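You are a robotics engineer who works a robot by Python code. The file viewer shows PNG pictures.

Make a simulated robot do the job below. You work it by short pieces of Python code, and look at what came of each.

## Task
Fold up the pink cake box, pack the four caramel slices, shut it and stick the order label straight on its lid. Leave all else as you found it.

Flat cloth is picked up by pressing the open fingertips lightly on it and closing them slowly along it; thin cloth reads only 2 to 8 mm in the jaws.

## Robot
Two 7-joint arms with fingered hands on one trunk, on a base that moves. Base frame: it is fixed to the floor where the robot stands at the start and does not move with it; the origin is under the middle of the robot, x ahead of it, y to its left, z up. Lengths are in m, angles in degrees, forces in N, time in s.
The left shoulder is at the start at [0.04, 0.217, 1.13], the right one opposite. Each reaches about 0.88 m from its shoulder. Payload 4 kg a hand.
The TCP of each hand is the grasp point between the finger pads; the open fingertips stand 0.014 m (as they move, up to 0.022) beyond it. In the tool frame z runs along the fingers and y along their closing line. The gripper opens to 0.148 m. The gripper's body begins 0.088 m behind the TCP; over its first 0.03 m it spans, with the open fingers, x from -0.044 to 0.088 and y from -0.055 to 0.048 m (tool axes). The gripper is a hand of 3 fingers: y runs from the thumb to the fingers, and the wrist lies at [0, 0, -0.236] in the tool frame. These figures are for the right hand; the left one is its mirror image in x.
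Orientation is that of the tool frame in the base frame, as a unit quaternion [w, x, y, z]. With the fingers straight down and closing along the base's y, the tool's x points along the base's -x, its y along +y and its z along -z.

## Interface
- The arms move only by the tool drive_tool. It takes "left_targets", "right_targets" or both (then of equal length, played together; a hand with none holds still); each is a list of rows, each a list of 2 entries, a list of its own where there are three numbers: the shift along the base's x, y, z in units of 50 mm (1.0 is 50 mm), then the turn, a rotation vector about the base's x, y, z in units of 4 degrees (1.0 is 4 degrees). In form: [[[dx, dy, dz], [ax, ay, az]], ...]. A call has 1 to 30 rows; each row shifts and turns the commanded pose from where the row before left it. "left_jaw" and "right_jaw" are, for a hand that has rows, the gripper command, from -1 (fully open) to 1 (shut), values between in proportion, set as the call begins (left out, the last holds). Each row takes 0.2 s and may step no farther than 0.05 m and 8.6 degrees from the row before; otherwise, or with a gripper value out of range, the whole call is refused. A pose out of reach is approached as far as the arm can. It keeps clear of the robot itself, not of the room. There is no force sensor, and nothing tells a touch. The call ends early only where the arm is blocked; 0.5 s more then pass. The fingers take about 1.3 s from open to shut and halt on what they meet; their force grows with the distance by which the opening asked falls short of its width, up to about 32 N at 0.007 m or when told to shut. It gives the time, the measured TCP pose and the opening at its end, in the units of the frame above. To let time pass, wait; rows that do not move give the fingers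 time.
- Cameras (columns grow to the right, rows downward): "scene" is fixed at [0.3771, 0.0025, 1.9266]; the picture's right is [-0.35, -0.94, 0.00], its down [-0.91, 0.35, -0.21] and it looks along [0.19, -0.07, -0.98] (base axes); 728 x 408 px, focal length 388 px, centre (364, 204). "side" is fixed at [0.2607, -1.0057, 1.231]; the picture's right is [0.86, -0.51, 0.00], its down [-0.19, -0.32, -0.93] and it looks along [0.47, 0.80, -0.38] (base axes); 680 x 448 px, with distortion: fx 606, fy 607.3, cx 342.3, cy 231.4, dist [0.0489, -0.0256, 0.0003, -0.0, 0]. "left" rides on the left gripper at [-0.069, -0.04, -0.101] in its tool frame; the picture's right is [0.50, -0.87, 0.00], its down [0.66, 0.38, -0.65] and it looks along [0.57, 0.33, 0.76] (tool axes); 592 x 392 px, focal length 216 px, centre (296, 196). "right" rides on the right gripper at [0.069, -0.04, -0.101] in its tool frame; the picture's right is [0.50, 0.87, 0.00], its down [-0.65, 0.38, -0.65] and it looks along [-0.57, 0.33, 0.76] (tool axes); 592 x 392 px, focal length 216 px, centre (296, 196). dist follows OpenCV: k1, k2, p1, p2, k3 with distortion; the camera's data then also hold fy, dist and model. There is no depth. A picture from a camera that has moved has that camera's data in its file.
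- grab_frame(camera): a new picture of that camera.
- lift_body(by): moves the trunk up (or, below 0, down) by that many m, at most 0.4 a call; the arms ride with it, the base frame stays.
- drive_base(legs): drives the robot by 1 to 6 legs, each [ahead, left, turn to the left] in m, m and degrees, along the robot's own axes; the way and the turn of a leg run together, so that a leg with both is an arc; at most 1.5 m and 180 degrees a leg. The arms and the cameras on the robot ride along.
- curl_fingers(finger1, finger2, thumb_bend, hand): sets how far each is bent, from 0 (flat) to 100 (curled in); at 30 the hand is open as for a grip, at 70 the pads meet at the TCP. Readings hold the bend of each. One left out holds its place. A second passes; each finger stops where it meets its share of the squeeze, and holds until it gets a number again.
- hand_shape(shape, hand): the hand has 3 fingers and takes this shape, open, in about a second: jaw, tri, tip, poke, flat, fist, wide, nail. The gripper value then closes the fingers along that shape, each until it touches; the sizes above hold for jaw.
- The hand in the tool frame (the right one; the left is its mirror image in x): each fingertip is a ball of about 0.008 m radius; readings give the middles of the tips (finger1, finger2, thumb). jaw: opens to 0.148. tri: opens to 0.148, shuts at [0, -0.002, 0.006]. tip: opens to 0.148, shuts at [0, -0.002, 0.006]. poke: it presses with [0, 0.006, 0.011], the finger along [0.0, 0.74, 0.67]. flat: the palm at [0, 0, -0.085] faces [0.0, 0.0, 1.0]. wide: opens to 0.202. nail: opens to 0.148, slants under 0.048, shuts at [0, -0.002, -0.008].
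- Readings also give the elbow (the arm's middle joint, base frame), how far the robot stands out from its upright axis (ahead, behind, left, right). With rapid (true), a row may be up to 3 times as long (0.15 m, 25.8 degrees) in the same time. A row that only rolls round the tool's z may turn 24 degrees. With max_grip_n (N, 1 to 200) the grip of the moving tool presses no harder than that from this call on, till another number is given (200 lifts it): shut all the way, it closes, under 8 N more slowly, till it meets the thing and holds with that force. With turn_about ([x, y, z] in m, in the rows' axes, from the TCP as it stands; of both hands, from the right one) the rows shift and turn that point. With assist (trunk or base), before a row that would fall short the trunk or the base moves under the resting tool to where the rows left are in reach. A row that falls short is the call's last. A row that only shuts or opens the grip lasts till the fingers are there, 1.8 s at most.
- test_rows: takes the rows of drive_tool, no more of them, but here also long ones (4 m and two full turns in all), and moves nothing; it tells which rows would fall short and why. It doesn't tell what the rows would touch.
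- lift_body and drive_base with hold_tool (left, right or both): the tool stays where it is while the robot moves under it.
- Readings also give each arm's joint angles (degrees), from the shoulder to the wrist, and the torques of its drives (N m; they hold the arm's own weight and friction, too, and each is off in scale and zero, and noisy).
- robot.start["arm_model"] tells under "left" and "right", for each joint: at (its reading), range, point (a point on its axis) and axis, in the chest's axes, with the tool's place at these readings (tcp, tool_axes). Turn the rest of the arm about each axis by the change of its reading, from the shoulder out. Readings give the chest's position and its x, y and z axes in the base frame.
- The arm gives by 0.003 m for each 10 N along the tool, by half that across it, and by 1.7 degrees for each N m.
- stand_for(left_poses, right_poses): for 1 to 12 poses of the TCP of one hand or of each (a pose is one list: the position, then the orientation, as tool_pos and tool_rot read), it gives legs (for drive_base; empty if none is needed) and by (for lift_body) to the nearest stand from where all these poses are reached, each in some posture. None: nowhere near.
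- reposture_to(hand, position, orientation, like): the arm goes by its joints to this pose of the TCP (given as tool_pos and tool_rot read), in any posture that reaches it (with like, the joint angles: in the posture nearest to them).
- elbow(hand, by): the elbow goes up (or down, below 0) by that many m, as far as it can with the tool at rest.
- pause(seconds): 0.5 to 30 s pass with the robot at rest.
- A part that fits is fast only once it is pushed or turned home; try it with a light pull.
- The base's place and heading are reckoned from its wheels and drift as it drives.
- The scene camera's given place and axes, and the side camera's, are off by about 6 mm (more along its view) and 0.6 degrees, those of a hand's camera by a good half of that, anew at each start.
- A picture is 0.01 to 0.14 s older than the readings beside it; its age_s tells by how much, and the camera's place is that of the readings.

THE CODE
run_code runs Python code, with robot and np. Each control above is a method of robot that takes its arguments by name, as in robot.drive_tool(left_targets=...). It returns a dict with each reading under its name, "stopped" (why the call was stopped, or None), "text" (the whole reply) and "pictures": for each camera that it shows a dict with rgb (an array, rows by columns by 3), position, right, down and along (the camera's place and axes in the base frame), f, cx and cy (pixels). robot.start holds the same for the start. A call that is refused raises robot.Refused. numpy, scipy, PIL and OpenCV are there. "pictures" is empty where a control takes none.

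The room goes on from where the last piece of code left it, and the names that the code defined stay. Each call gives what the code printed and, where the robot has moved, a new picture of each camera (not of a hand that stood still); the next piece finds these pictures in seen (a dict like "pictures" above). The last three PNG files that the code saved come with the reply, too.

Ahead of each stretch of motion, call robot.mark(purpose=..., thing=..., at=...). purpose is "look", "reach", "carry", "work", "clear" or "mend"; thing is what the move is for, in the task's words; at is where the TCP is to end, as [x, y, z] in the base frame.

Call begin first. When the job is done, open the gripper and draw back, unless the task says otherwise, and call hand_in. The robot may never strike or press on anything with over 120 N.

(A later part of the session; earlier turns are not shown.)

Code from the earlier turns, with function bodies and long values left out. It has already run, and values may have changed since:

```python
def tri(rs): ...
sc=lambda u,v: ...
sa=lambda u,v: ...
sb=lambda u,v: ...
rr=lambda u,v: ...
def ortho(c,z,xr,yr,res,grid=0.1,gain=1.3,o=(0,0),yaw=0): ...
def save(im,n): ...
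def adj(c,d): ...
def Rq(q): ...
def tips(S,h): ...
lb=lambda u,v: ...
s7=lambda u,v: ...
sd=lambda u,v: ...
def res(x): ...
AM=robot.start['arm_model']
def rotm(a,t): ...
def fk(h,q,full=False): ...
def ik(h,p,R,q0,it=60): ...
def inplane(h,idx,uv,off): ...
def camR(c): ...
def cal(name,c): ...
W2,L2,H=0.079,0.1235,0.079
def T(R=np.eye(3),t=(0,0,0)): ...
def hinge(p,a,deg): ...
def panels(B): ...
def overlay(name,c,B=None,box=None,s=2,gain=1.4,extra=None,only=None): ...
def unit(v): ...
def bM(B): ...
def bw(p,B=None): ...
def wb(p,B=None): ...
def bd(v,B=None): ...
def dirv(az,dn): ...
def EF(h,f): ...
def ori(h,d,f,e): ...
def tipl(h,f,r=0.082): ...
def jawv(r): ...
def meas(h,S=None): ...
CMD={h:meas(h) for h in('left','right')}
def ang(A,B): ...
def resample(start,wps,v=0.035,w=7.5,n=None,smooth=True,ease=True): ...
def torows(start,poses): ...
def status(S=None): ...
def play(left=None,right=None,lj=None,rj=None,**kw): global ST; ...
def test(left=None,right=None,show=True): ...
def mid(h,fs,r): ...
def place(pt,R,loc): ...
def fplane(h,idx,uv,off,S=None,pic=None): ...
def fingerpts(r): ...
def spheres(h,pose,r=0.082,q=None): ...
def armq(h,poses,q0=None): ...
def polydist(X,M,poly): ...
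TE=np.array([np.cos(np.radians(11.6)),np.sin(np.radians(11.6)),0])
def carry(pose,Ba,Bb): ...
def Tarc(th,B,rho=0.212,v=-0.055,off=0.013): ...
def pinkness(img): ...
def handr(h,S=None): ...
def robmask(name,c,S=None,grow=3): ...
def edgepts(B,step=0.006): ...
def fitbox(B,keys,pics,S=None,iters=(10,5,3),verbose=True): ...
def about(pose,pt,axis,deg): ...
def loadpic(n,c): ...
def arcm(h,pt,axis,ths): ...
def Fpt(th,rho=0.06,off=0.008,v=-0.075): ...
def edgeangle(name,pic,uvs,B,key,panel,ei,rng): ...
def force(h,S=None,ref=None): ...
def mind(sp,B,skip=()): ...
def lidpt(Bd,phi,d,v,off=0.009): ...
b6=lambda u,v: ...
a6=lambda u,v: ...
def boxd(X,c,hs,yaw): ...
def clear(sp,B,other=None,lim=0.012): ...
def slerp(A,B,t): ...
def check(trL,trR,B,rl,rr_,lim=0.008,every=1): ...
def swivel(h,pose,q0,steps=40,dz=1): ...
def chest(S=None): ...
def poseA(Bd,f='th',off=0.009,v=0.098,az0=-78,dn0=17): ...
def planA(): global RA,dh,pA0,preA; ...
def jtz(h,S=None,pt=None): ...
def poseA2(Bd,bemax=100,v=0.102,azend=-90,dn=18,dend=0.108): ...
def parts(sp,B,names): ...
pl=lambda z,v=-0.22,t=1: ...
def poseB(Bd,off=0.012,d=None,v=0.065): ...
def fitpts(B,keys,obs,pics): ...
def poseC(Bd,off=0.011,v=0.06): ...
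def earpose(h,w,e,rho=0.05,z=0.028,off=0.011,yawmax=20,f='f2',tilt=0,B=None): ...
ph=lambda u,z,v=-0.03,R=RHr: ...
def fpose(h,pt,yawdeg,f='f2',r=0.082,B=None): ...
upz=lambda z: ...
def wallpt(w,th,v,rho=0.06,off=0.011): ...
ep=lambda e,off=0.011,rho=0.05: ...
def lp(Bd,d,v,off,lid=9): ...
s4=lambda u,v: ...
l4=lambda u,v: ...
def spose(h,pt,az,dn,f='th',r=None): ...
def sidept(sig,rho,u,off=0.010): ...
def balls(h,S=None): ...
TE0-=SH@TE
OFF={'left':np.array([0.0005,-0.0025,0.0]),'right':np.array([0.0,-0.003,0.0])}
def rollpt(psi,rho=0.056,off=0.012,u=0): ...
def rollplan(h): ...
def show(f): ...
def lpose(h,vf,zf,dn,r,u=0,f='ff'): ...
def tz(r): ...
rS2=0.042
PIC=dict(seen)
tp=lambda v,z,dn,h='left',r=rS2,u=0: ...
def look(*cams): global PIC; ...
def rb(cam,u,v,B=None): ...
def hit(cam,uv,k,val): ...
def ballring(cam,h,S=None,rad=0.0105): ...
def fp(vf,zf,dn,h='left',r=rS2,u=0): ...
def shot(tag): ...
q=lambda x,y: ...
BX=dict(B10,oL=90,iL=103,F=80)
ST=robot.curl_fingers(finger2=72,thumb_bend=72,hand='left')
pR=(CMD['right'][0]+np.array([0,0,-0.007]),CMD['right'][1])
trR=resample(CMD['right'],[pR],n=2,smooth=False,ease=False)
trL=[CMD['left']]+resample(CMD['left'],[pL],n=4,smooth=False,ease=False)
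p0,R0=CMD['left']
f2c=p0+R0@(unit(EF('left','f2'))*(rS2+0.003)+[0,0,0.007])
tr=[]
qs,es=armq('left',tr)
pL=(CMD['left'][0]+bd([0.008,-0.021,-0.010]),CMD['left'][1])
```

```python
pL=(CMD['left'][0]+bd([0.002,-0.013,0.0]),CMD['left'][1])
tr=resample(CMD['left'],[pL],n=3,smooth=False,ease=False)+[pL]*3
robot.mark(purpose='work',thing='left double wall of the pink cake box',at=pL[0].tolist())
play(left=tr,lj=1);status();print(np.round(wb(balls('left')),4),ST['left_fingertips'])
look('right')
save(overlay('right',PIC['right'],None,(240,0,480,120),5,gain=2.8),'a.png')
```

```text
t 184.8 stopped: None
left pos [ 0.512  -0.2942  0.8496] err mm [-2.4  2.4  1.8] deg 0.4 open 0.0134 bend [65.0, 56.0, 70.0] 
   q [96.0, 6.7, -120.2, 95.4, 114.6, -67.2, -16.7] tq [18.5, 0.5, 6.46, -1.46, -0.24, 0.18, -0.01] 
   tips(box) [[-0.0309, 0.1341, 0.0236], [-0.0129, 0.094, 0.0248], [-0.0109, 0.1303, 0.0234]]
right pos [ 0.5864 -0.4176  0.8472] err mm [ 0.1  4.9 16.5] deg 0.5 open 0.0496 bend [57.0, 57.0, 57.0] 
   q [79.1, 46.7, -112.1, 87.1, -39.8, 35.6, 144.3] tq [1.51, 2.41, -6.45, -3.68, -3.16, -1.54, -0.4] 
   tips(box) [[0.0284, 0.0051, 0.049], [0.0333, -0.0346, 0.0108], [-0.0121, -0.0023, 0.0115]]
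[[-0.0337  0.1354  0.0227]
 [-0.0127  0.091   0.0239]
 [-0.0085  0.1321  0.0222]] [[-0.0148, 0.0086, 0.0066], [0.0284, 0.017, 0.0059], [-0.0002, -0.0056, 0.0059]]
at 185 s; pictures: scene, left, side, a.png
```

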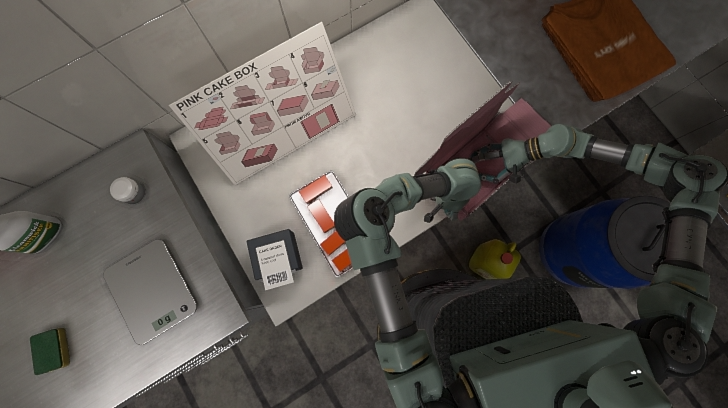

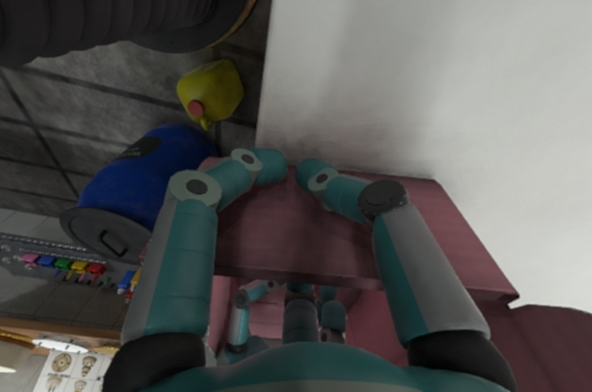

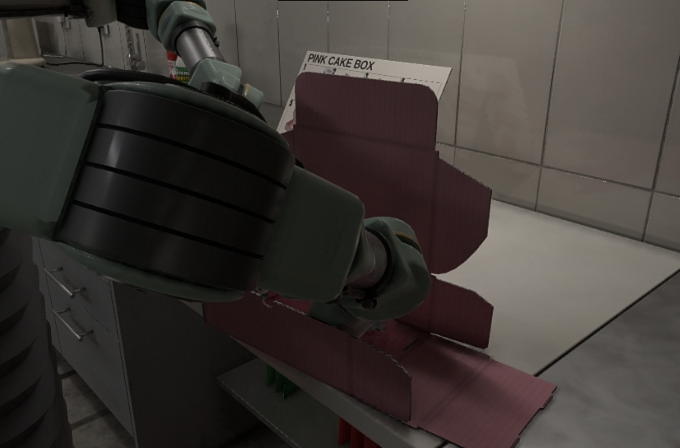

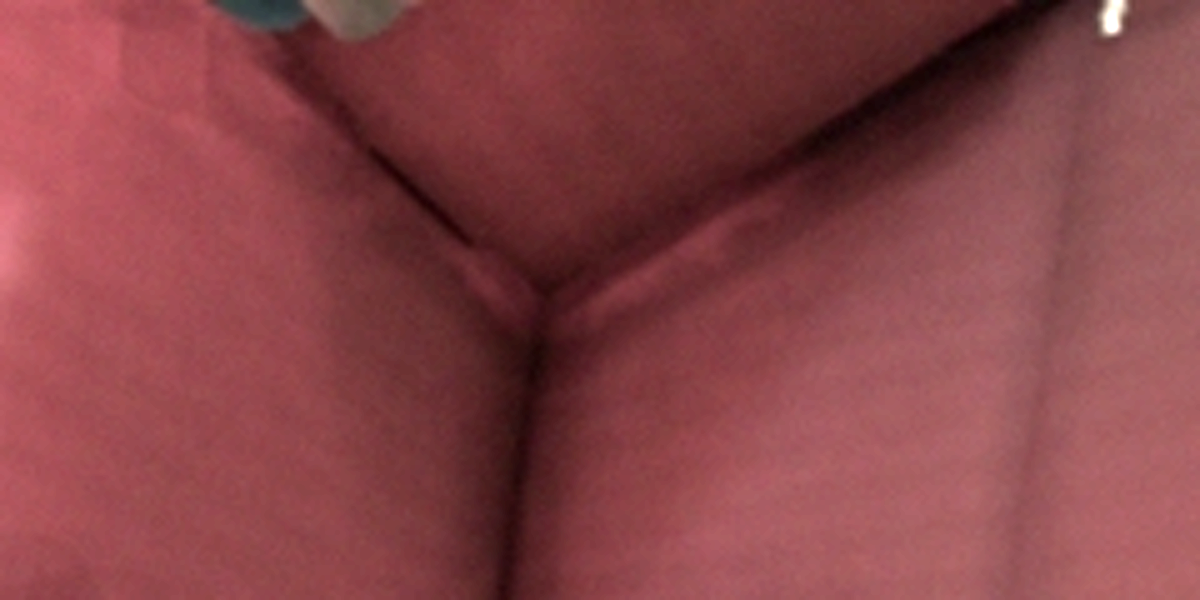

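```python
p0,R0=CMD['left'];c0=bw([-0.012,0.100,0.023])
tr=[]
for s in (0.33,0.67,1,1,1,1):
    p,R=about((p0,R0),c0,[0,0,1],18*s);tr.append((p+bd([0,-0.010*s,0]),R))
print(np.round(wb(tr[-1][0]),4))
robot.mark(purpose='work',thing='left double wall of the pink cake box',at=tr[-1][0].tolist())
play(left=tr,lj=1);status();print(np.round(wb(balls('left')),4),ST['left_fingertips'])
look('right')
save(overlay('right',PIC['right'],None,(240,0,480,120),5,gain=2.8),'a.png')
```

```text
[-0.021   0.1124  0.0278]
t 186.6 stopped: None
left pos [ 0.5111 -0.3025  0.8472] err mm [-0.4  7.6 -0.6] deg 1.1 open 0.0066 bend [72.0, 69.0, 70.0] 
   q [97.7, 4.2, -122.8, 95.1, 114.7, -64.1, 1.5] tq [18.69, -4.63, 11.14, -1.34, -0.22, 2.74, 0.0] 
   tips(box) [[-0.0234, 0.125, 0.0234], [-0.014, 0.1053, 0.0266], [-0.0143, 0.1249, 0.0208]]
right pos [ 0.5858 -0.42    0.8489] err mm [-0.5  2.5 18.2] deg 0.6 open 0.0496 bend [57.0, 56.0, 57.0] 
   q [79.3, 46.7, -112.2, 86.7, -40.0, 36.2, 143.9] tq [2.29, 0.79, -5.14, -0.94, -2.63, -1.3, -0.15] 
   tips(box) [[0.027, 0.0032, 0.0506], [0.0323, -0.0375, 0.0116], [-0.0151, -0.0053, 0.0137]]
[[-0.0254  0.1272  0.0224]
 [-0.0131  0.1025  0.0256]
 [-0.0124  0.1272  0.0197]] [[-0.0069, -0.0016, 0.0038], [0.0124, 0.0086, 0.001], [0.0004, -0.0071, 0.006]]
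at 187 s; pictures: scene, left, side, a.png
```

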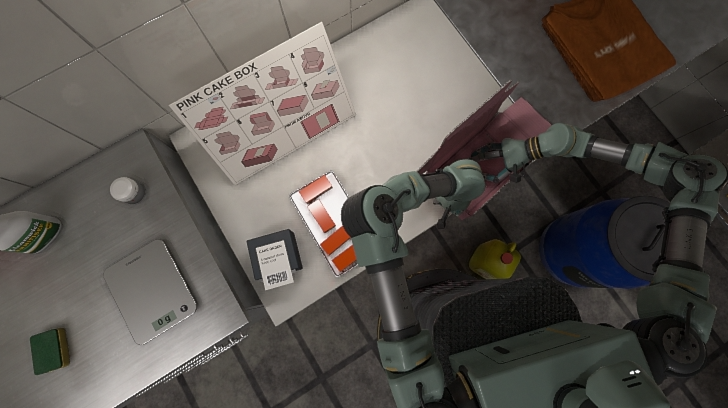

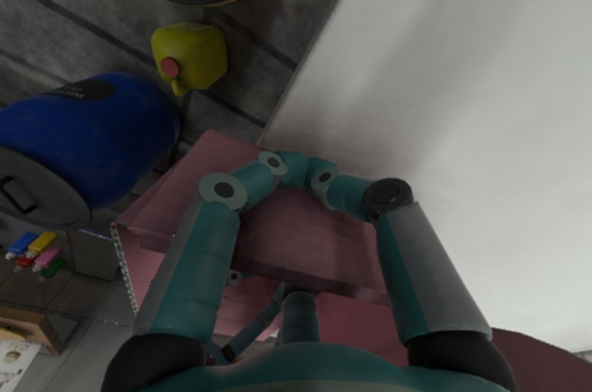

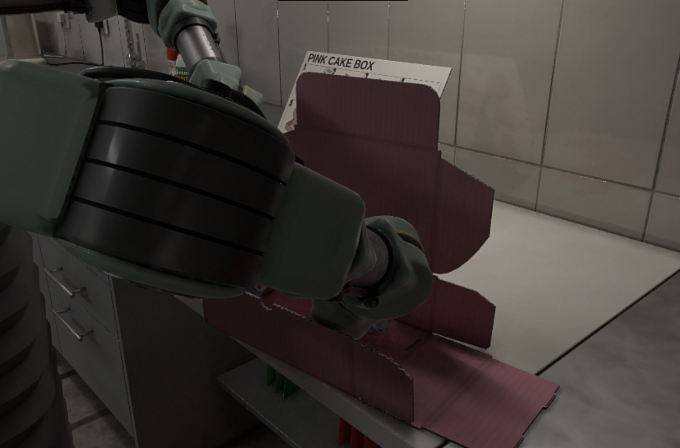

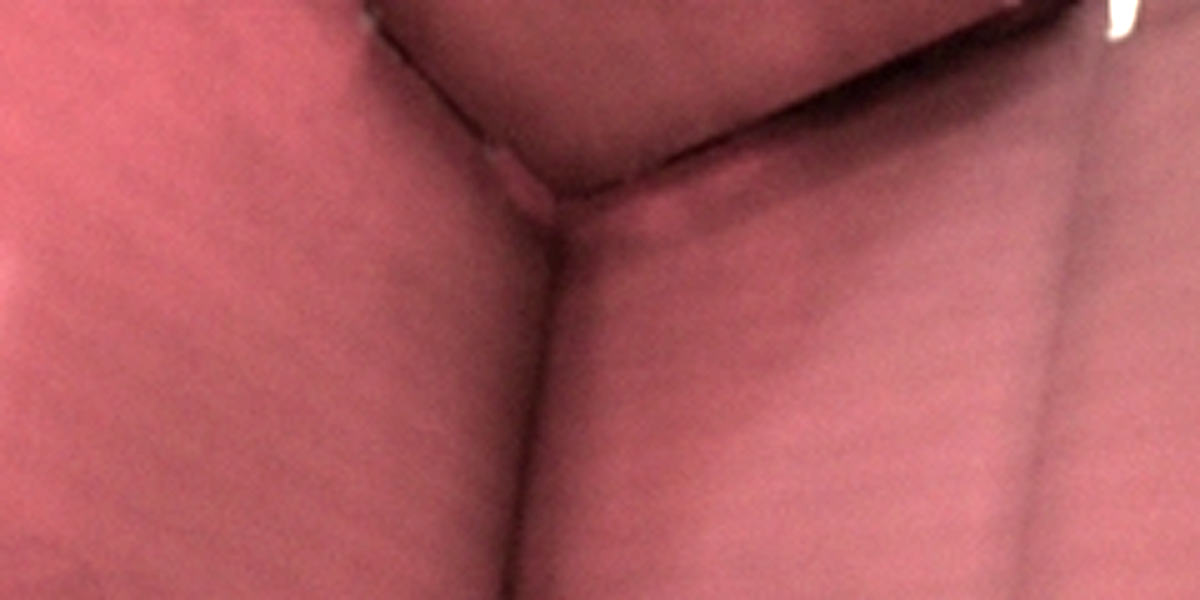

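```python
look()
BL=dict(oL=90,iL=180,eFL=90,eBL=90)
B12=fitbox(dict(BX,y=BX['y']-0.005,F=89,B=84,lid=8,**BL),['x','y','yaw'],{'side':PIC['side'],'scene':PIC['scene']},ST)
BX=B12
print(np.round(wb(balls('left')),4),'edge',TE0-bw([0,0,0])@TE,AM['right']['range'])
def boxat(yc,yaw=11.6,back=0.047):
    x=(TE0+back-yc*TE[1])/TE[0];return dict(BX,x=x,y=yc,yaw=yaw)
B0=dict(BX);OFF['right']=np.zeros(3)
for yc in (-0.36,-0.31,-0.27):
    BX=boxat(yc);out=[]
    seq=[('eB',[earpose('right','B',e) for e in(-8,80,158)]),('eF',[earpose('right','F',e) for e in(158,80,0)]),
         ('sc',[spose('right',[-0.061,0.262,-0.021],az,15,r=rS2) for az in (60,80)]),('R1',[spose('right',sidept(s,0.136,u),az,17,r=rS2) for s,u,az in((30,-0.04,80),(88,0,90))]),
         ('roll',[tp(0.215,0.095,28,'right'),tp(0.198,0.039,27,'right'),tp(0.134,0.056,45,'right'),fp(0.075,0.06,63,'right'),fp(0.096,0.03,88,'right')])]
    q=ST['right_joint angles'];print('yc',yc,round(BX['x'],3))
    last=meas('right')
    for n,ps in seq:
        for p in ps:
            tr=resample(last,[p],v=0.04,w=10);qs,es=armq('right',tr,q);q=qs[-1];last=p
            print('  ',n,np.round(q).astype(int).tolist(),round(es[-1]*1000,1),end=';')
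        print()
BX=B0
```

```text
{'x': (0.5704, 0.0003), 'y': (-0.4138, 0.0003), 'yaw': (21.7, 0.1)} [190, 124] med 0.82
[[-0.0205  0.133   0.0224]
 [-0.0089  0.1079  0.0256]
 [-0.0076  0.1326  0.0197]] edge -0.06728018021837145 [[-66.0, 170.0], [-23.0, 147.0], [-147.0, 147.0], [2.0, 144.0], [-164.0, 164.0], [-164.0, 164.0], [-172.0, 172.0]]
yc -0.36 0.539
   eB [90, 22, -126, 42, -84, 79, 5] 0.0;   eB [98, 34, -130, 76, -91, 69, 33] 0.1;   eB [99, 30, -129, 84, -95, 67, 62] 0.0;
   eF [103, 35, -133, 97, -99, 63, 31] 0.2;   eF [103, 41, -134, 91, -96, 65, 34] 0.0;   eF [107, 51, -138, 101, -102, 63, 40] 0.0;
   sc [62, 55, -110, 48, -19, 94, 21] 0.1;   sc [61, 37, -119, 11, -47, 143, -9] 17.8;
   R1 [75, 45, -118, 33, -42, 125, 11] 0.3;   R1 [87, 43, -117, 56, -37, 107, 31] 0.0;
   roll [86, 39, -122, 39, -49, 119, 19] 0.2;   roll [79, 35, -120, 34, -47, 118, 16] 0.1;   roll [95, 42, -124, 76, -46, 73, 57] 0.0;   roll [101, 36, -134, 86, -56, 56, 79] 0.1;   roll [108, 24, -144, 93, -81, 51, 111] 0.2;
yc -0.31 0.528
   eB [92, 22, -125, 53, -87, 77, 17] 0.0;   eB [99, 31, -128, 82, -94, 68, 43] 0.0;   eB [99, 26, -127, 88, -98, 68, 71] 0.0;
   eF [102, 30, -131, 100, -101, 63, 41] 0.2;   eF [103, 37, -132, 96, -99, 64, 44] 0.0;   eF [106, 47, -137, 108, -106, 63, 52] 0.0;
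   sc [61, 59, -105, 65, -16, 77, 28] 0.0;   sc [63, 43, -111, 34, -40, 118, 9] 0.2;
   R1 [76, 51, -111, 56, -36, 101, 28] 0.0;   R1 [86, 44, -110, 69, -35, 93, 43] 0.0;
   roll [87, 43, -115, 57, -45, 101, 36] 0.1;   roll [80, 40, -114, 53, -43, 98, 32] 0.1;   roll [94, 41, -120, 83, -48, 65, 68] 0.0;   roll [101, 32, -132, 91, -60, 51, 90] 0.1;   roll [109, 18, -144, 96, -80, 48, 120] 0.0;
yc -0.27 0.52
   eB [94, 20, -125, 59, -88, 75, 25] 0.0;   eB [99, 28, -128, 85, -96, 67, 50] 0.0;   eB [99, 22, -126, 90, -98, 67, 77] 0.0;
   eF [102, 26, -130, 102, -102, 63, 47] 0.2;   eF [103, 33, -132, 100, -101, 63, 52] 0.0;   eF [106, 43, -136, 112, -108, 62, 61] 0.0;
   sc [58, 60, -101, 75, -15, 66, 33] 0.0;   sc [64, 48, -106, 52, -36, 100, 21] 0.2;
   R1 [75, 53, -107, 67, -35, 89, 37] 0.0;   R1 [84, 44, -106, 76, -34, 83, 50] 0.0;
   roll [86, 44, -111, 67, -44, 90, 45] 0.1;   roll [79, 41, -110, 63, -42, 88, 41] 0.1;   roll [93, 38, -118, 88, -50, 58, 76] 0.0;   roll [101, 29, -131, 94, -61, 46, 98] 0.1;   roll [109, 13, -144, 98, -79, 46, 126] 0.0;
at 187 s; pictures: none, as the robot has not moved
```

```python
def rel(pose,B): R,t=bM(B);return (R.T@(pose[0]-t),R.T@pose[1])
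def unrel(pose,B): R,t=bM(B);return (R@pose[0]+t,R@pose[1])
BT=boxat(-0.31)
mixB=lambda A,B,s:dict(A,**{k:A[k]+(B[k]-A[k])*s for k in('x','y','yaw')})
relL=rel(meas('left'),BX);relR=rel((meas('right')[0]+[0,0,0.005],CMD['right'][1]),BX)
ss=[0,0,0.05,0.16,0.31,0.48,0.65,0.80,0.92,0.98,1]
trL=[unrel(relL,mixB(BX,BT,s)) for s in ss];trR=[unrel((relR[0]+[0,-0.085*s,0.004*s],relR[1]),mixB(BX,BT,s)) for s in ss]
trL[0]=((CMD['left'][0]+trL[1][0])/2,slerp(CMD['left'][1],trL[1][1],.5));trR[0]=((CMD['right'][0]+trR[1][0])/2,trR[1][1])
check(None,trR,lambda i:mixB(BX,BT,ss[i]),0.01,0.033,lim=0.003)
r=test(left=trL,right=trR)
```

```text
0 L {} R {'base': 'th2 -6', 'F': 'palm -7', 'table': 'th2 -4'}
1 L {} R {'F': 'palm -3'}
2 L {} R {'F': 'palm -3'}
3 L {} R {'F': 'palm -3'}
4 L {} R {'F': 'palm -2'}
5 L {} R {'F': 'palm -2', 'eFR': 'palm 0'}
6 L {} R {'F': 'palm 0', 'eFR': 'palm 1'}
7 L {} R {'eFR': 'palm 2'}
8 L {} R {'eFR': 'palm 2'}
9 L {} R {'eFR': 'palm 3'}
N 11 ik 0.0002 0.0003 [  97.    4. -123.   94.  115.  -64.    1.] [  86.   49. -124.  103.  -39.   11.  165.]
every row is in reach
left fingertips at the last pose, as now bent (base frame): [[0.482, -0.184, 0.844], [0.495, -0.201, 0.847], [0.49, -0.182, 0.842]]
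right fingertips at the last pose, as now bent (base frame): [[0.569, -0.377, 0.88], [0.582, -0.417, 0.842], [0.531, -0.392, 0.843]]
at 187 s; pictures: scene, side
```

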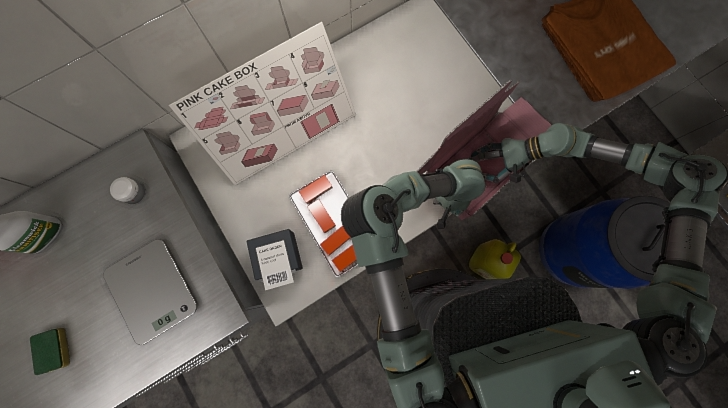

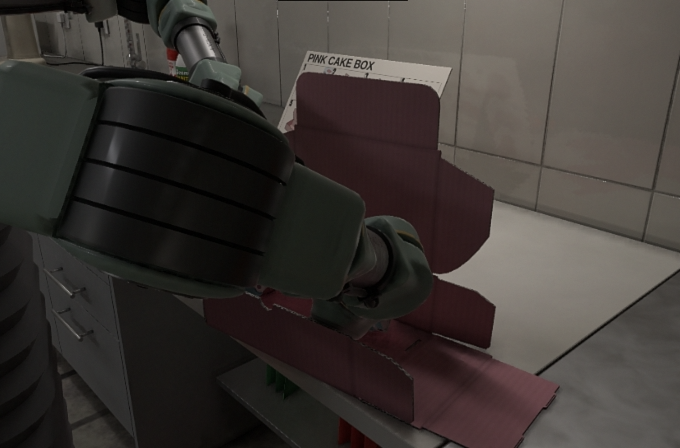

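```python
robot.mark(purpose='carry',thing='pink cake box, to overhang the table edge',at=trL[-1][0].tolist())
play(left=trL,right=trR);BX=dict(BT);status()
look()
B13=fitbox(dict(BT),['x','y','yaw','B','lid'],{'side':PIC['side'],'scene':PIC['scene']},ST,iters=(15,10,5,3))
print('edge',TE0-bw([0,0,0],B13)@TE,np.round(wb(balls('left'),B13),4))
save(overlay('scene',PIC['scene'],B13,(360,90,580,270),5,gain=1.5),'a.png')
```

```text
t 189.4 stopped: None
left pos [ 0.4897 -0.1899  0.8476] err mm [0.3 0.2 0.4] deg 0.7 open 0.0028 bend [71.0, 68.0, 70.0] 
   q [100.1, 20.4, -127.1, 113.2, 104.2, -62.5, -4.9] tq [16.36, -0.31, 3.67, 1.33, 0.35, -0.41, -0.02] 
   tips(box) [[-0.0197, 0.1289, 0.0227], [-0.0138, 0.1096, 0.0263], [-0.012, 0.1293, 0.0217]]
right pos [ 0.5587 -0.3979  0.8574] err mm [-0.9  4.2 -0.5] deg 0.3 open 0.0497 bend [57.0, 56.0, 57.0] 
   q [89.6, 47.5, -128.7, 105.7, -26.8, 6.3, 156.6] tq [15.11, 1.32, 5.9, 1.61, -0.15, 0.07, 0.1] 
   tips(box) [[0.0285, -0.0731, 0.0589], [0.0311, -0.1142, 0.0206], [-0.0145, -0.0784, 0.0213]]
{'x': (0.5251, 0.0002), 'y': (-0.3125, 0.0003), 'yaw': (11.6, 0.1), 'B': (82.7, 0.6), 'lid': (7.1, 0.9)} [195, 224] med 0.53
edge -0.04330072951067088 [[-0.0186  0.1323  0.0218]
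 [-0.0101  0.1084  0.0254]
 [-0.0071  0.1338  0.0206]]
at 189 s; pictures: scene, right, left, side, a.png
```

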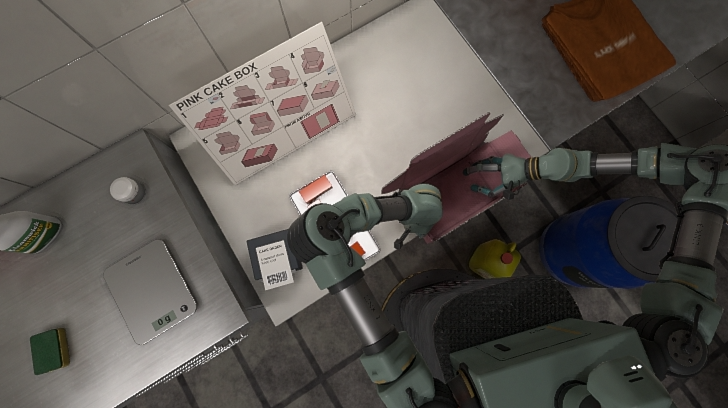

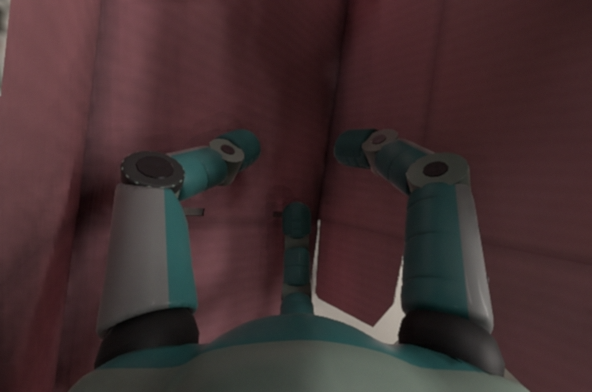

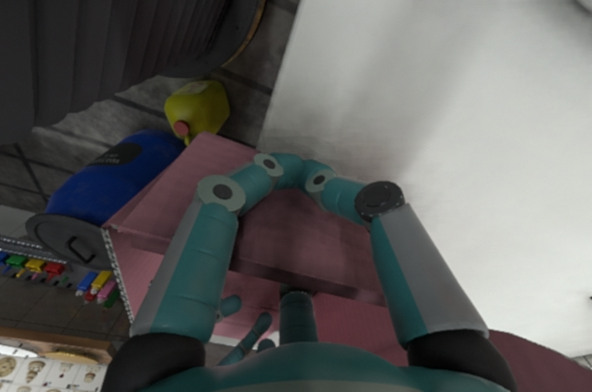

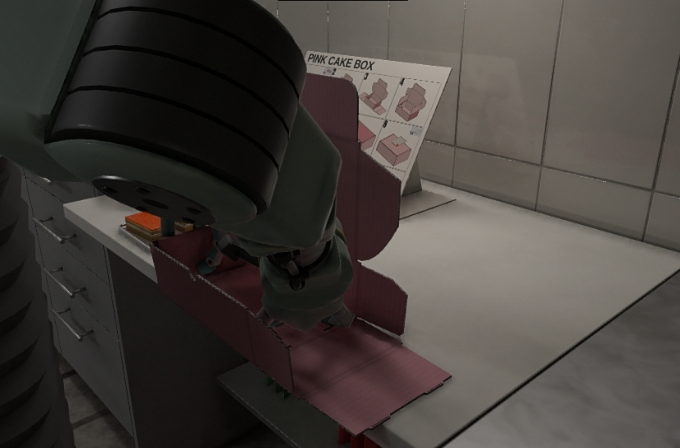

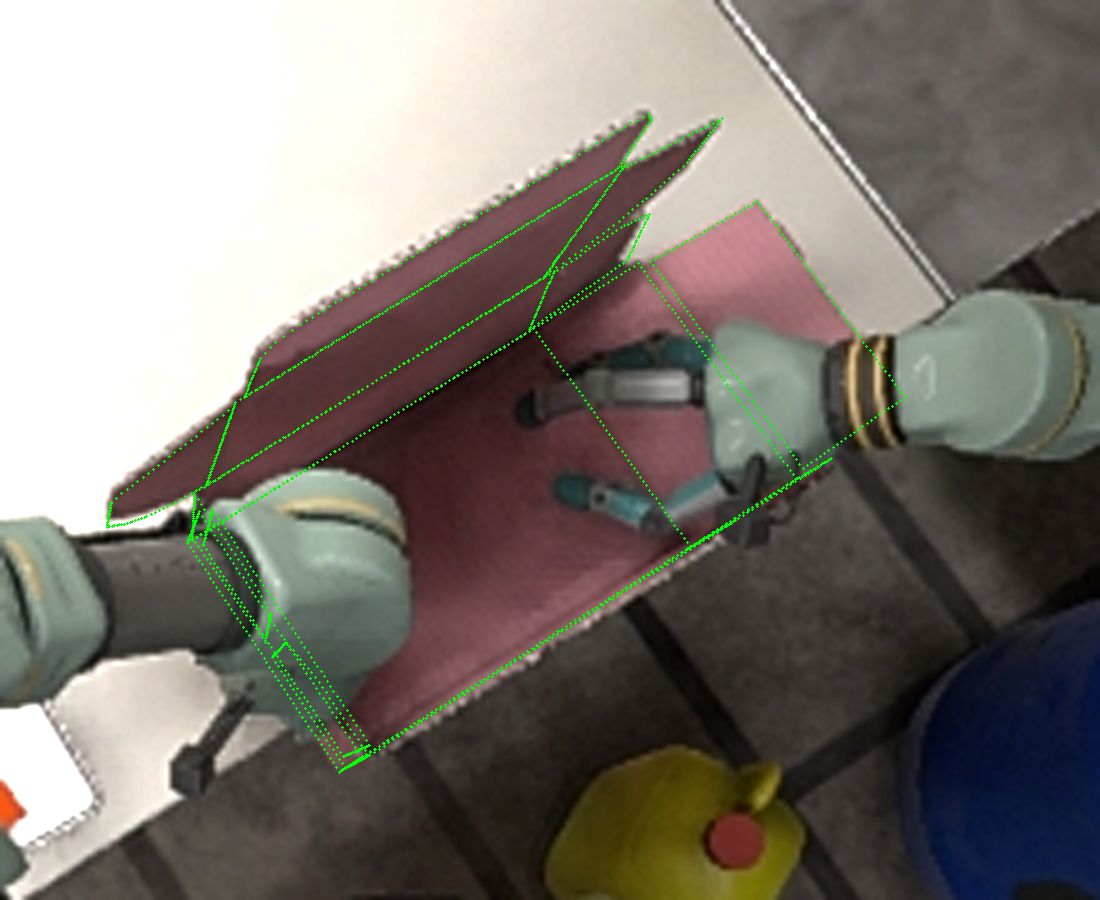

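```python
BX=dict(B13,F=85,eBR=-3,eFR=0,fL=2)
rH=0.070
RLv=spose('left',[0,0,0],90,90)[1]
hold=lambda z,v=0.027,u=0.0:(bw([u,v,z+0.006]),RLv)   # z = height of the tips
p0,R0=CMD['left']
trL=[(p0+bd([0,0.004,0]),R0),(p0+bd([0,0.009,0.002]),R0)]
trL+=resample(trL[-1],[(bw([-0.014,0.128,0.085]),slerp(R0,RLv,0.15)),(bw([-0.008,0.105,0.116]),slerp(R0,RLv,0.6)),hold(0.108,0.032,-0.002),hold(0.06),hold(0.022)],v=0.03)
e0=earpose('right','B',-6,off=0.026);p1,R1_=CMD['right']
trR=resample(CMD['right'],[(bw([0.005,-0.185,0.075]),slerp(R1_,e0[1],0.25)),(bw([0.04,-0.285,0.075]),slerp(R1_,e0[1],0.7)),(e0[0]+bd([0.008,-0.055,0.015]),e0[1]),(e0[0]+bd([0.006,-0.02,0.002]),e0[1]),e0],v=0.04,w=8)
print(len(trL),len(trR),ang(R1_,e0[1]))
check(trL,trR,BX,lambda i:min(rH,0.01+0.013*i),lambda i:min(0.082,0.033+0.013*i),lim=0.008)
qs,es=armq('right',trR);print(qs[::2].round(0))
```

```text
13 23 159.47486038299309
0 L {'eFL': 'f22 -11', 'eBL': 'f22 1', 'oL': 'f22 -7', 'iL': 'f22 -11'} R {}
1 L {'eFL': 'f22 -3', 'eBL': 'f22 -0', 'oL': 'f22 -0', 'iL': 'f22 -9'} R {}
2 L {'eFL': 'f12 5', 'oL': 'f12 1', 'iL': 'f22 5'} R {}
3 L {'eFL': 'f12 -1', 'oL': 'f12 -4', 'iL': 'f12 5'} R {'eBR': 'f22 6'}
4 L {'F': 'f12 1', 'eFL': 'f12 -3', 'oL': 'f12 -3', 'iL': 'f12 -2'} R {'eBR': 'f22 1'}
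5 L {} R {'eBR': 'f22 4'}
6 L {} R {'eBR': 'f22 8'}
9 L {'iL': 'th2 3'} R {}
10 L {'iL': 'th2 4'} R {}
11 L {'iL': 'th1 5'} R {}
12 L {'iL': 'th1 5'} R {}
13 L {'iL': 'th1 5'} R {}
14 L {'iL': 'th1 5'} R {}
15 L {'iL': 'th1 5'} R {}
16 L {'iL': 'th1 5'} R {}
17 L {'iL': 'th1 5'} R {}
18 L {'iL': 'th1 5'} R {}
19 L {'iL': 'th1 5'} R {}
20 L {'iL': 'th1 5'} R {}
21 L {'iL': 'th1 5'} R {}
22 L {'iL': 'th1 5'} R {}
N 23 ik 0.0002 0.0002 [ 102.    1. -131.   95.  117.  -58.   27.] [  92.   20. -128.   50.  -83.   76.   15.]
[[  88.   49. -126.  102.  -31.   15.  151.]
 [  89.   51. -121.   94.  -39.   35.  134.]
 [  90.   50. -120.   85.  -45.   53.  116.]
 [  91.   47. -120.   75.  -51.   67.   98.]
 [  92.   42. -121.   66.  -56.   79.   80.]
 [  93.   38. -123.   58.  -62.   87.   62.]
 [  93.   34. -125.   51.  -67.   92.   46.]
 [  94.   30. -127.   47.  -72.   94.   32.]
 [  93.   25. -128.   41.  -76.   93.   19.]
 [  91.   21. -128.   36.  -79.   89.    8.]
 [  91.   19. -128.   39.  -82.   81.    3.]
 [  92.   20. -128.   50.  -83.   76.   15.]]
at 189 s; pictures: none, as the robot has not moved
```

```python
def ear2(w,e,rho=0.05,z=0.036,off=0.011,yaw=0,tilt=0):
    su=1 if w=='B' else -1;hu=W2+z*np.tan(np.radians(90-BX[w]));t=np.radians(e)
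    pt=[su*(hu-rho*np.sin(t)+off*np.cos(t)),-(0.12+rho*np.cos(t)+off*np.sin(t)),z]
    y=np.radians(yaw);R=ori('right',bd([np.sin(np.radians(tilt)),0,-np.cos(np.radians(tilt))]),'f1',bd([np.sin(y),np.cos(y),0]))
    return place(bw(pt),R,tipl('right','f1'))
eB=lambda e,off=0.011:ear2('B',e,off=off,yaw=-2+7*np.clip(e/158,0,1),tilt=4+10*np.clip((e-40)/100,0,1))
esB=[-6,10,28,47,66,85,104,122,138,150,158,161]
e0=eB(-6,0.026);p1,R1_=CMD['right']
trR=resample(CMD['right'],[(bw([0.0,-0.175,0.07]),slerp(R1_,e0[1],0.25)),(bw([0.02,-0.27,0.075]),slerp(R1_,e0[1],0.65)),(e0[0]+bd([0.004,-0.05,0.012]),e0[1]),(e0[0]+bd([0.004,-0.018,0.002]),e0[1]),e0],v=0.04,w=8)
p0,R0=CMD['left']
trL=[(p0+bd([0,0.005,0]),R0),(p0+bd([0,0.012,0.002]),R0)]
trL+=resample(trL[-1],[(bw([-0.014,0.134,0.09]),slerp(R0,RLv,0.05)),(bw([-0.008,0.11,0.118]),slerp(R0,RLv,0.5)),hold(0.110,0.030,-0.002),hold(0.06,0.024),hold(0.024,0.024)],v=0.03)
print(len(trL),len(trR),ang(R1_,e0[1]))
check(trL,trR,BX,lambda i:min(rH,0.01+0.013*i),lambda i:min(0.082,0.033+0.013*i),lim=0.005)
qs,es=armq('right',trR+[eB(e) for e in esB]);print(qs[::3].round(0),qs[-1].round(0),es.max())
for e in esB[::2]+[161]:
    print(e,clear(spheres('right',eB(e),0.082),dict(BX,eBR=e),spheres('left',hold(0.012,0.024),rH),0.012))
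```

```text
13 11 63.35876625207281
0 L {'eFL': 'f22 -12', 'eBL': 'f22 0', 'oL': 'f22 -8', 'iL': 'f22 -10'} R {}
1 L {'eFL': 'f22 -5', 'eBL': 'f22 -2', 'oL': 'f22 -3', 'iL': 'f22 -11'} R {}
2 L {'iL': 'f22 1'} R {}
3 L {'oL': 'f12 4'} R {}
4 L {'eFL': 'f12 4', 'oL': 'f12 1'} R {}
7 L {} R {'eBR': 'f12 -0'}
N 13 ik 0.0002 0.0003 [ 103.    1. -131.   94.  118.  -58.   26.] [  99.   18. -144.   56.  -65.   61.  136.]
[[  93.   49. -131.  103.  -29.   13.  154.]
 [ 109.   45. -144.   94.  -44.   35.  149.]
 [ 107.   35. -144.   74.  -58.   53.  139.]
 [  99.   19. -144.   52.  -64.   64.  131.]
 [ 102.   22. -144.   67.  -70.   57.  144.]
 [ 107.   29. -144.   87.  -83.   48.  166.]
 [ 108.   27. -144.   90.  -80.   44.  169.]
 [ 107.   23. -144.   87.  -75.   42.  169.]] [ 107.   23. -144.   87.  -75.   42.  169.] 0.04079659135290634
-6 {'eBR': 'f11 -8'}
28 {'eBR': 'f11 -4'}
66 {'eBR': 'f12 -3'}
104 {'eBR': 'f12 -4', 'iR': 'th2 10'}
138 {'eBR': 'f12 -4', 'oR': 'th2 7', 'iR': 'th2 5', 'table': 'th2 7'}
158 {'eBR': 'f12 -3', 'oR': 'th2 4', 'iR': 'th2 8', 'table': 'th2 7'}
161 {'eBR': 'f12 -3', 'oR': 'th2 4', 'iR': 'th2 9', 'table': 'th2 7'}
at 189 s; pictures: none, as the robot has not moved
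```

```python
e0=earpose('right','B',-6,off=0.026);p1,R1_=CMD['right']
trR=resample(CMD['right'],[(bw([-0.004,-0.18,0.075]),slerp(R1_,e0[1],0.17)),(bw([0.015,-0.265,0.085]),slerp(R1_,e0[1],0.5)),(e0[0]+bd([0.0,-0.055,0.022]),slerp(R1_,e0[1],0.88)),(e0[0]+bd([0.006,-0.025,0.004]),e0[1]),e0],v=0.04,w=8.2)
trL2=trL+[hold(0.024,0.024)]*0
check(None,trR,BX,0.07,lambda i:min(0.082,0.033+0.013*i),lim=0.006)
N=len(trR);print(N)
trL2=trL[:2]+resample(trL[1],[(bw([-0.014,0.135,0.09]),slerp(R0,RLv,0.05)),(bw([-0.008,0.112,0.12]),slerp(R0,RLv,0.5)),hold(0.110,0.030,-0.002),hold(0.06,0.024),hold(0.026,0.024)],n=N-4)
r=test(left=trL2,right=trR)
```

```text
2 L {} R {'eFR': 'th0 4'}
N 22 ik 0.0002 0.0044 [ 100.   20. -127.  112.  105.  -63.   -6.] [  93.   19. -130.   50.  -81.   75.   15.]
22
every row is in reach
left fingertips at the last pose, as now bent (base frame): [[0.512, -0.29, 0.848], [0.531, -0.298, 0.851], [0.518, -0.283, 0.847]]
right fingertips at the last pose, as now bent (base frame): [[0.659, -0.551, 0.848], [0.678, -0.498, 0.848], [0.716, -0.541, 0.848]]
at 189 s; pictures: scene, side
```

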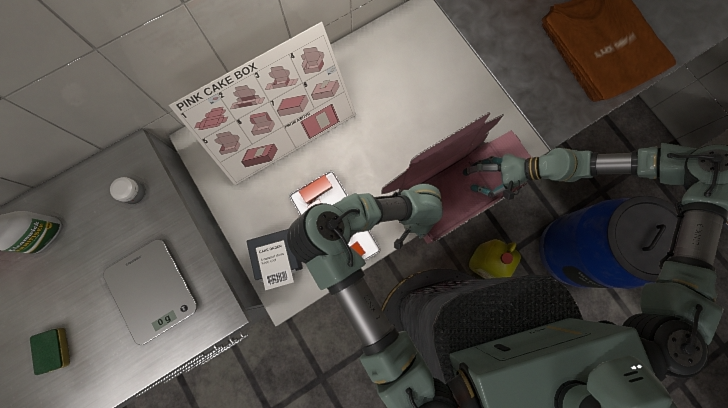

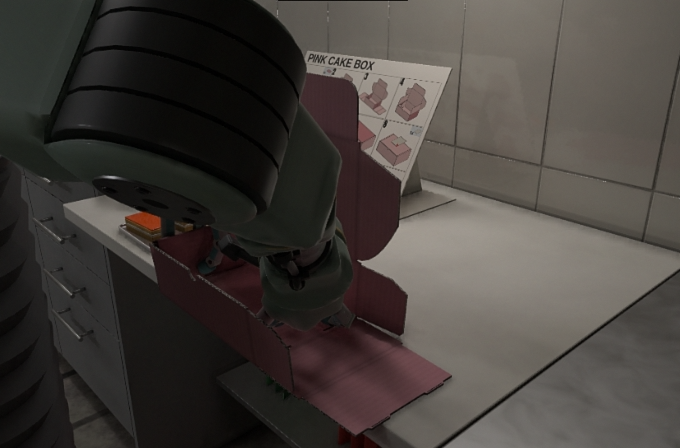

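```python
robot.mark(purpose='reach',thing='base of the pink cake box (left hand), back right ear (right hand)',at=trR[-1][0].tolist())
k=10
play(left=trL2[:k],right=trR[:k],lj=jawv(rH));status()
```

```text
t 192.7 stopped: None
left pos [ 0.4918 -0.2049  0.9388] err mm [-3.3  1.8  1.1] deg 0.4 open 0.1253 bend [36.0, 36.0, 36.0] 
   q [113.6, 18.0, -125.9, 115.4, 119.0, -64.3, 10.8] tq [15.86, 0.26, 4.87, -0.34, 0.02, -0.22, -0.12] 
   tips(box) [[-0.0804, 0.0999, 0.1141], [0.0332, 0.0588, 0.1126], [0.0123, 0.1778, 0.112]]
right pos [ 0.5897 -0.5592  0.9016] err mm [-1.   1.7 -2. ] deg 0.2 open 0.0499 bend [57.0, 56.0, 57.0] 
   q [94.3, 41.7, -123.0, 62.0, -59.7, 85.5, 68.2] tq [18.23, 0.67, 4.96, -0.88, 0.41, 0.39, 0.0] 
   tips(box) [[-0.0067, -0.2304, 0.0914], [0.0461, -0.246, 0.0798], [0.0017, -0.2769, 0.0589]]
at 193 s; pictures: scene, right, left, side
```

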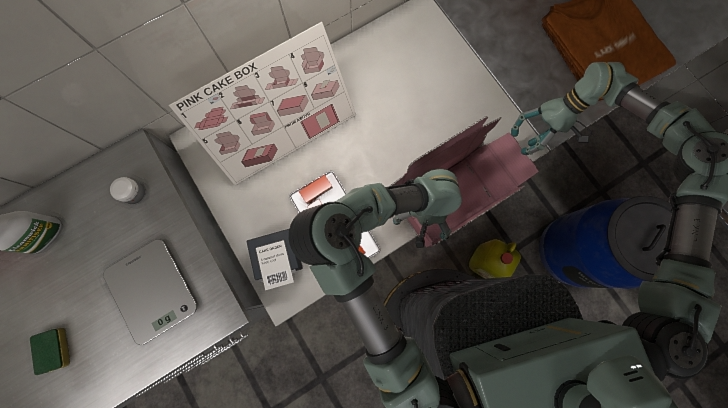

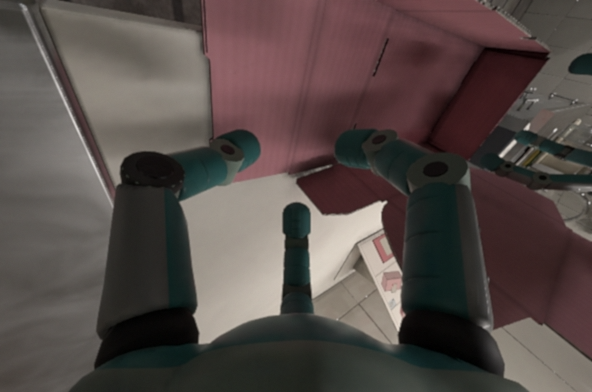

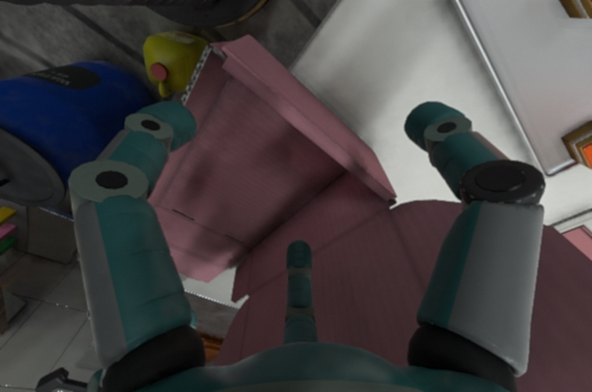

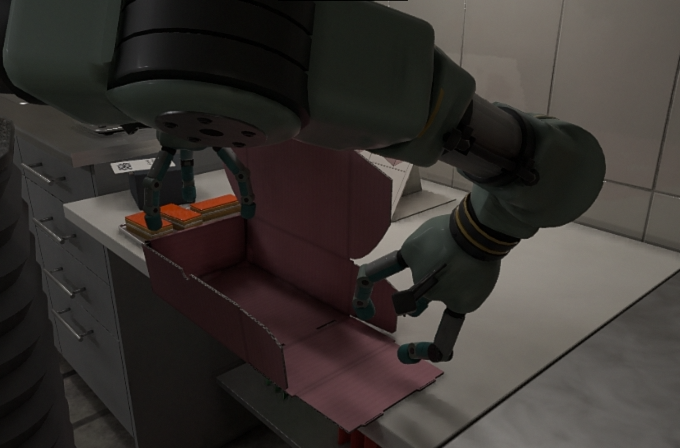

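```python
look()
B14=fitbox(dict(BX,x=BX['x']-0.004,y=BX['y']+0.005),['x','y','yaw','B','lid','F','oL'],{'side':PIC['side'],'scene':PIC['scene']},ST,iters=(15,10,5,3))
Bh=fitbox(B14,['x','y','yaw'],{'right':PIC['right'],'left':PIC['left']},ST,iters=(8,5,3))
print('edge',TE0-bw([0,0,0],B14)@TE)
save(overlay('side',PIC['side'],B14,(120,140,460,440),3.5,gain=2.0),'a.png')
save(overlay('right',PIC['right'],None,(400,20,580,180),6,gain=2.6),'b.png')
save(overlay('left',PIC['left'],B14,(130,0,430,320),3.5,gain=2.0),'c.png')
```

```text
{'x': (0.5185, 0.0002), 'y': (-0.3052, 0.0003), 'yaw': (12.2, 0.1), 'B': (82.9, 0.8), 'lid': (7.5, 1.0), 'F': (86.9, 0.3), 'oL': (91.2, 0.8)} [212, 168] med 0.37
{'x': (0.5195, 0.0001), 'y': (-0.3032, 0.0002), 'yaw': (11.7, 0.1)} [163, 155] med 1.04
edge -0.03827335424006084
at 193 s; pictures: a.png, b.png, c.png
```

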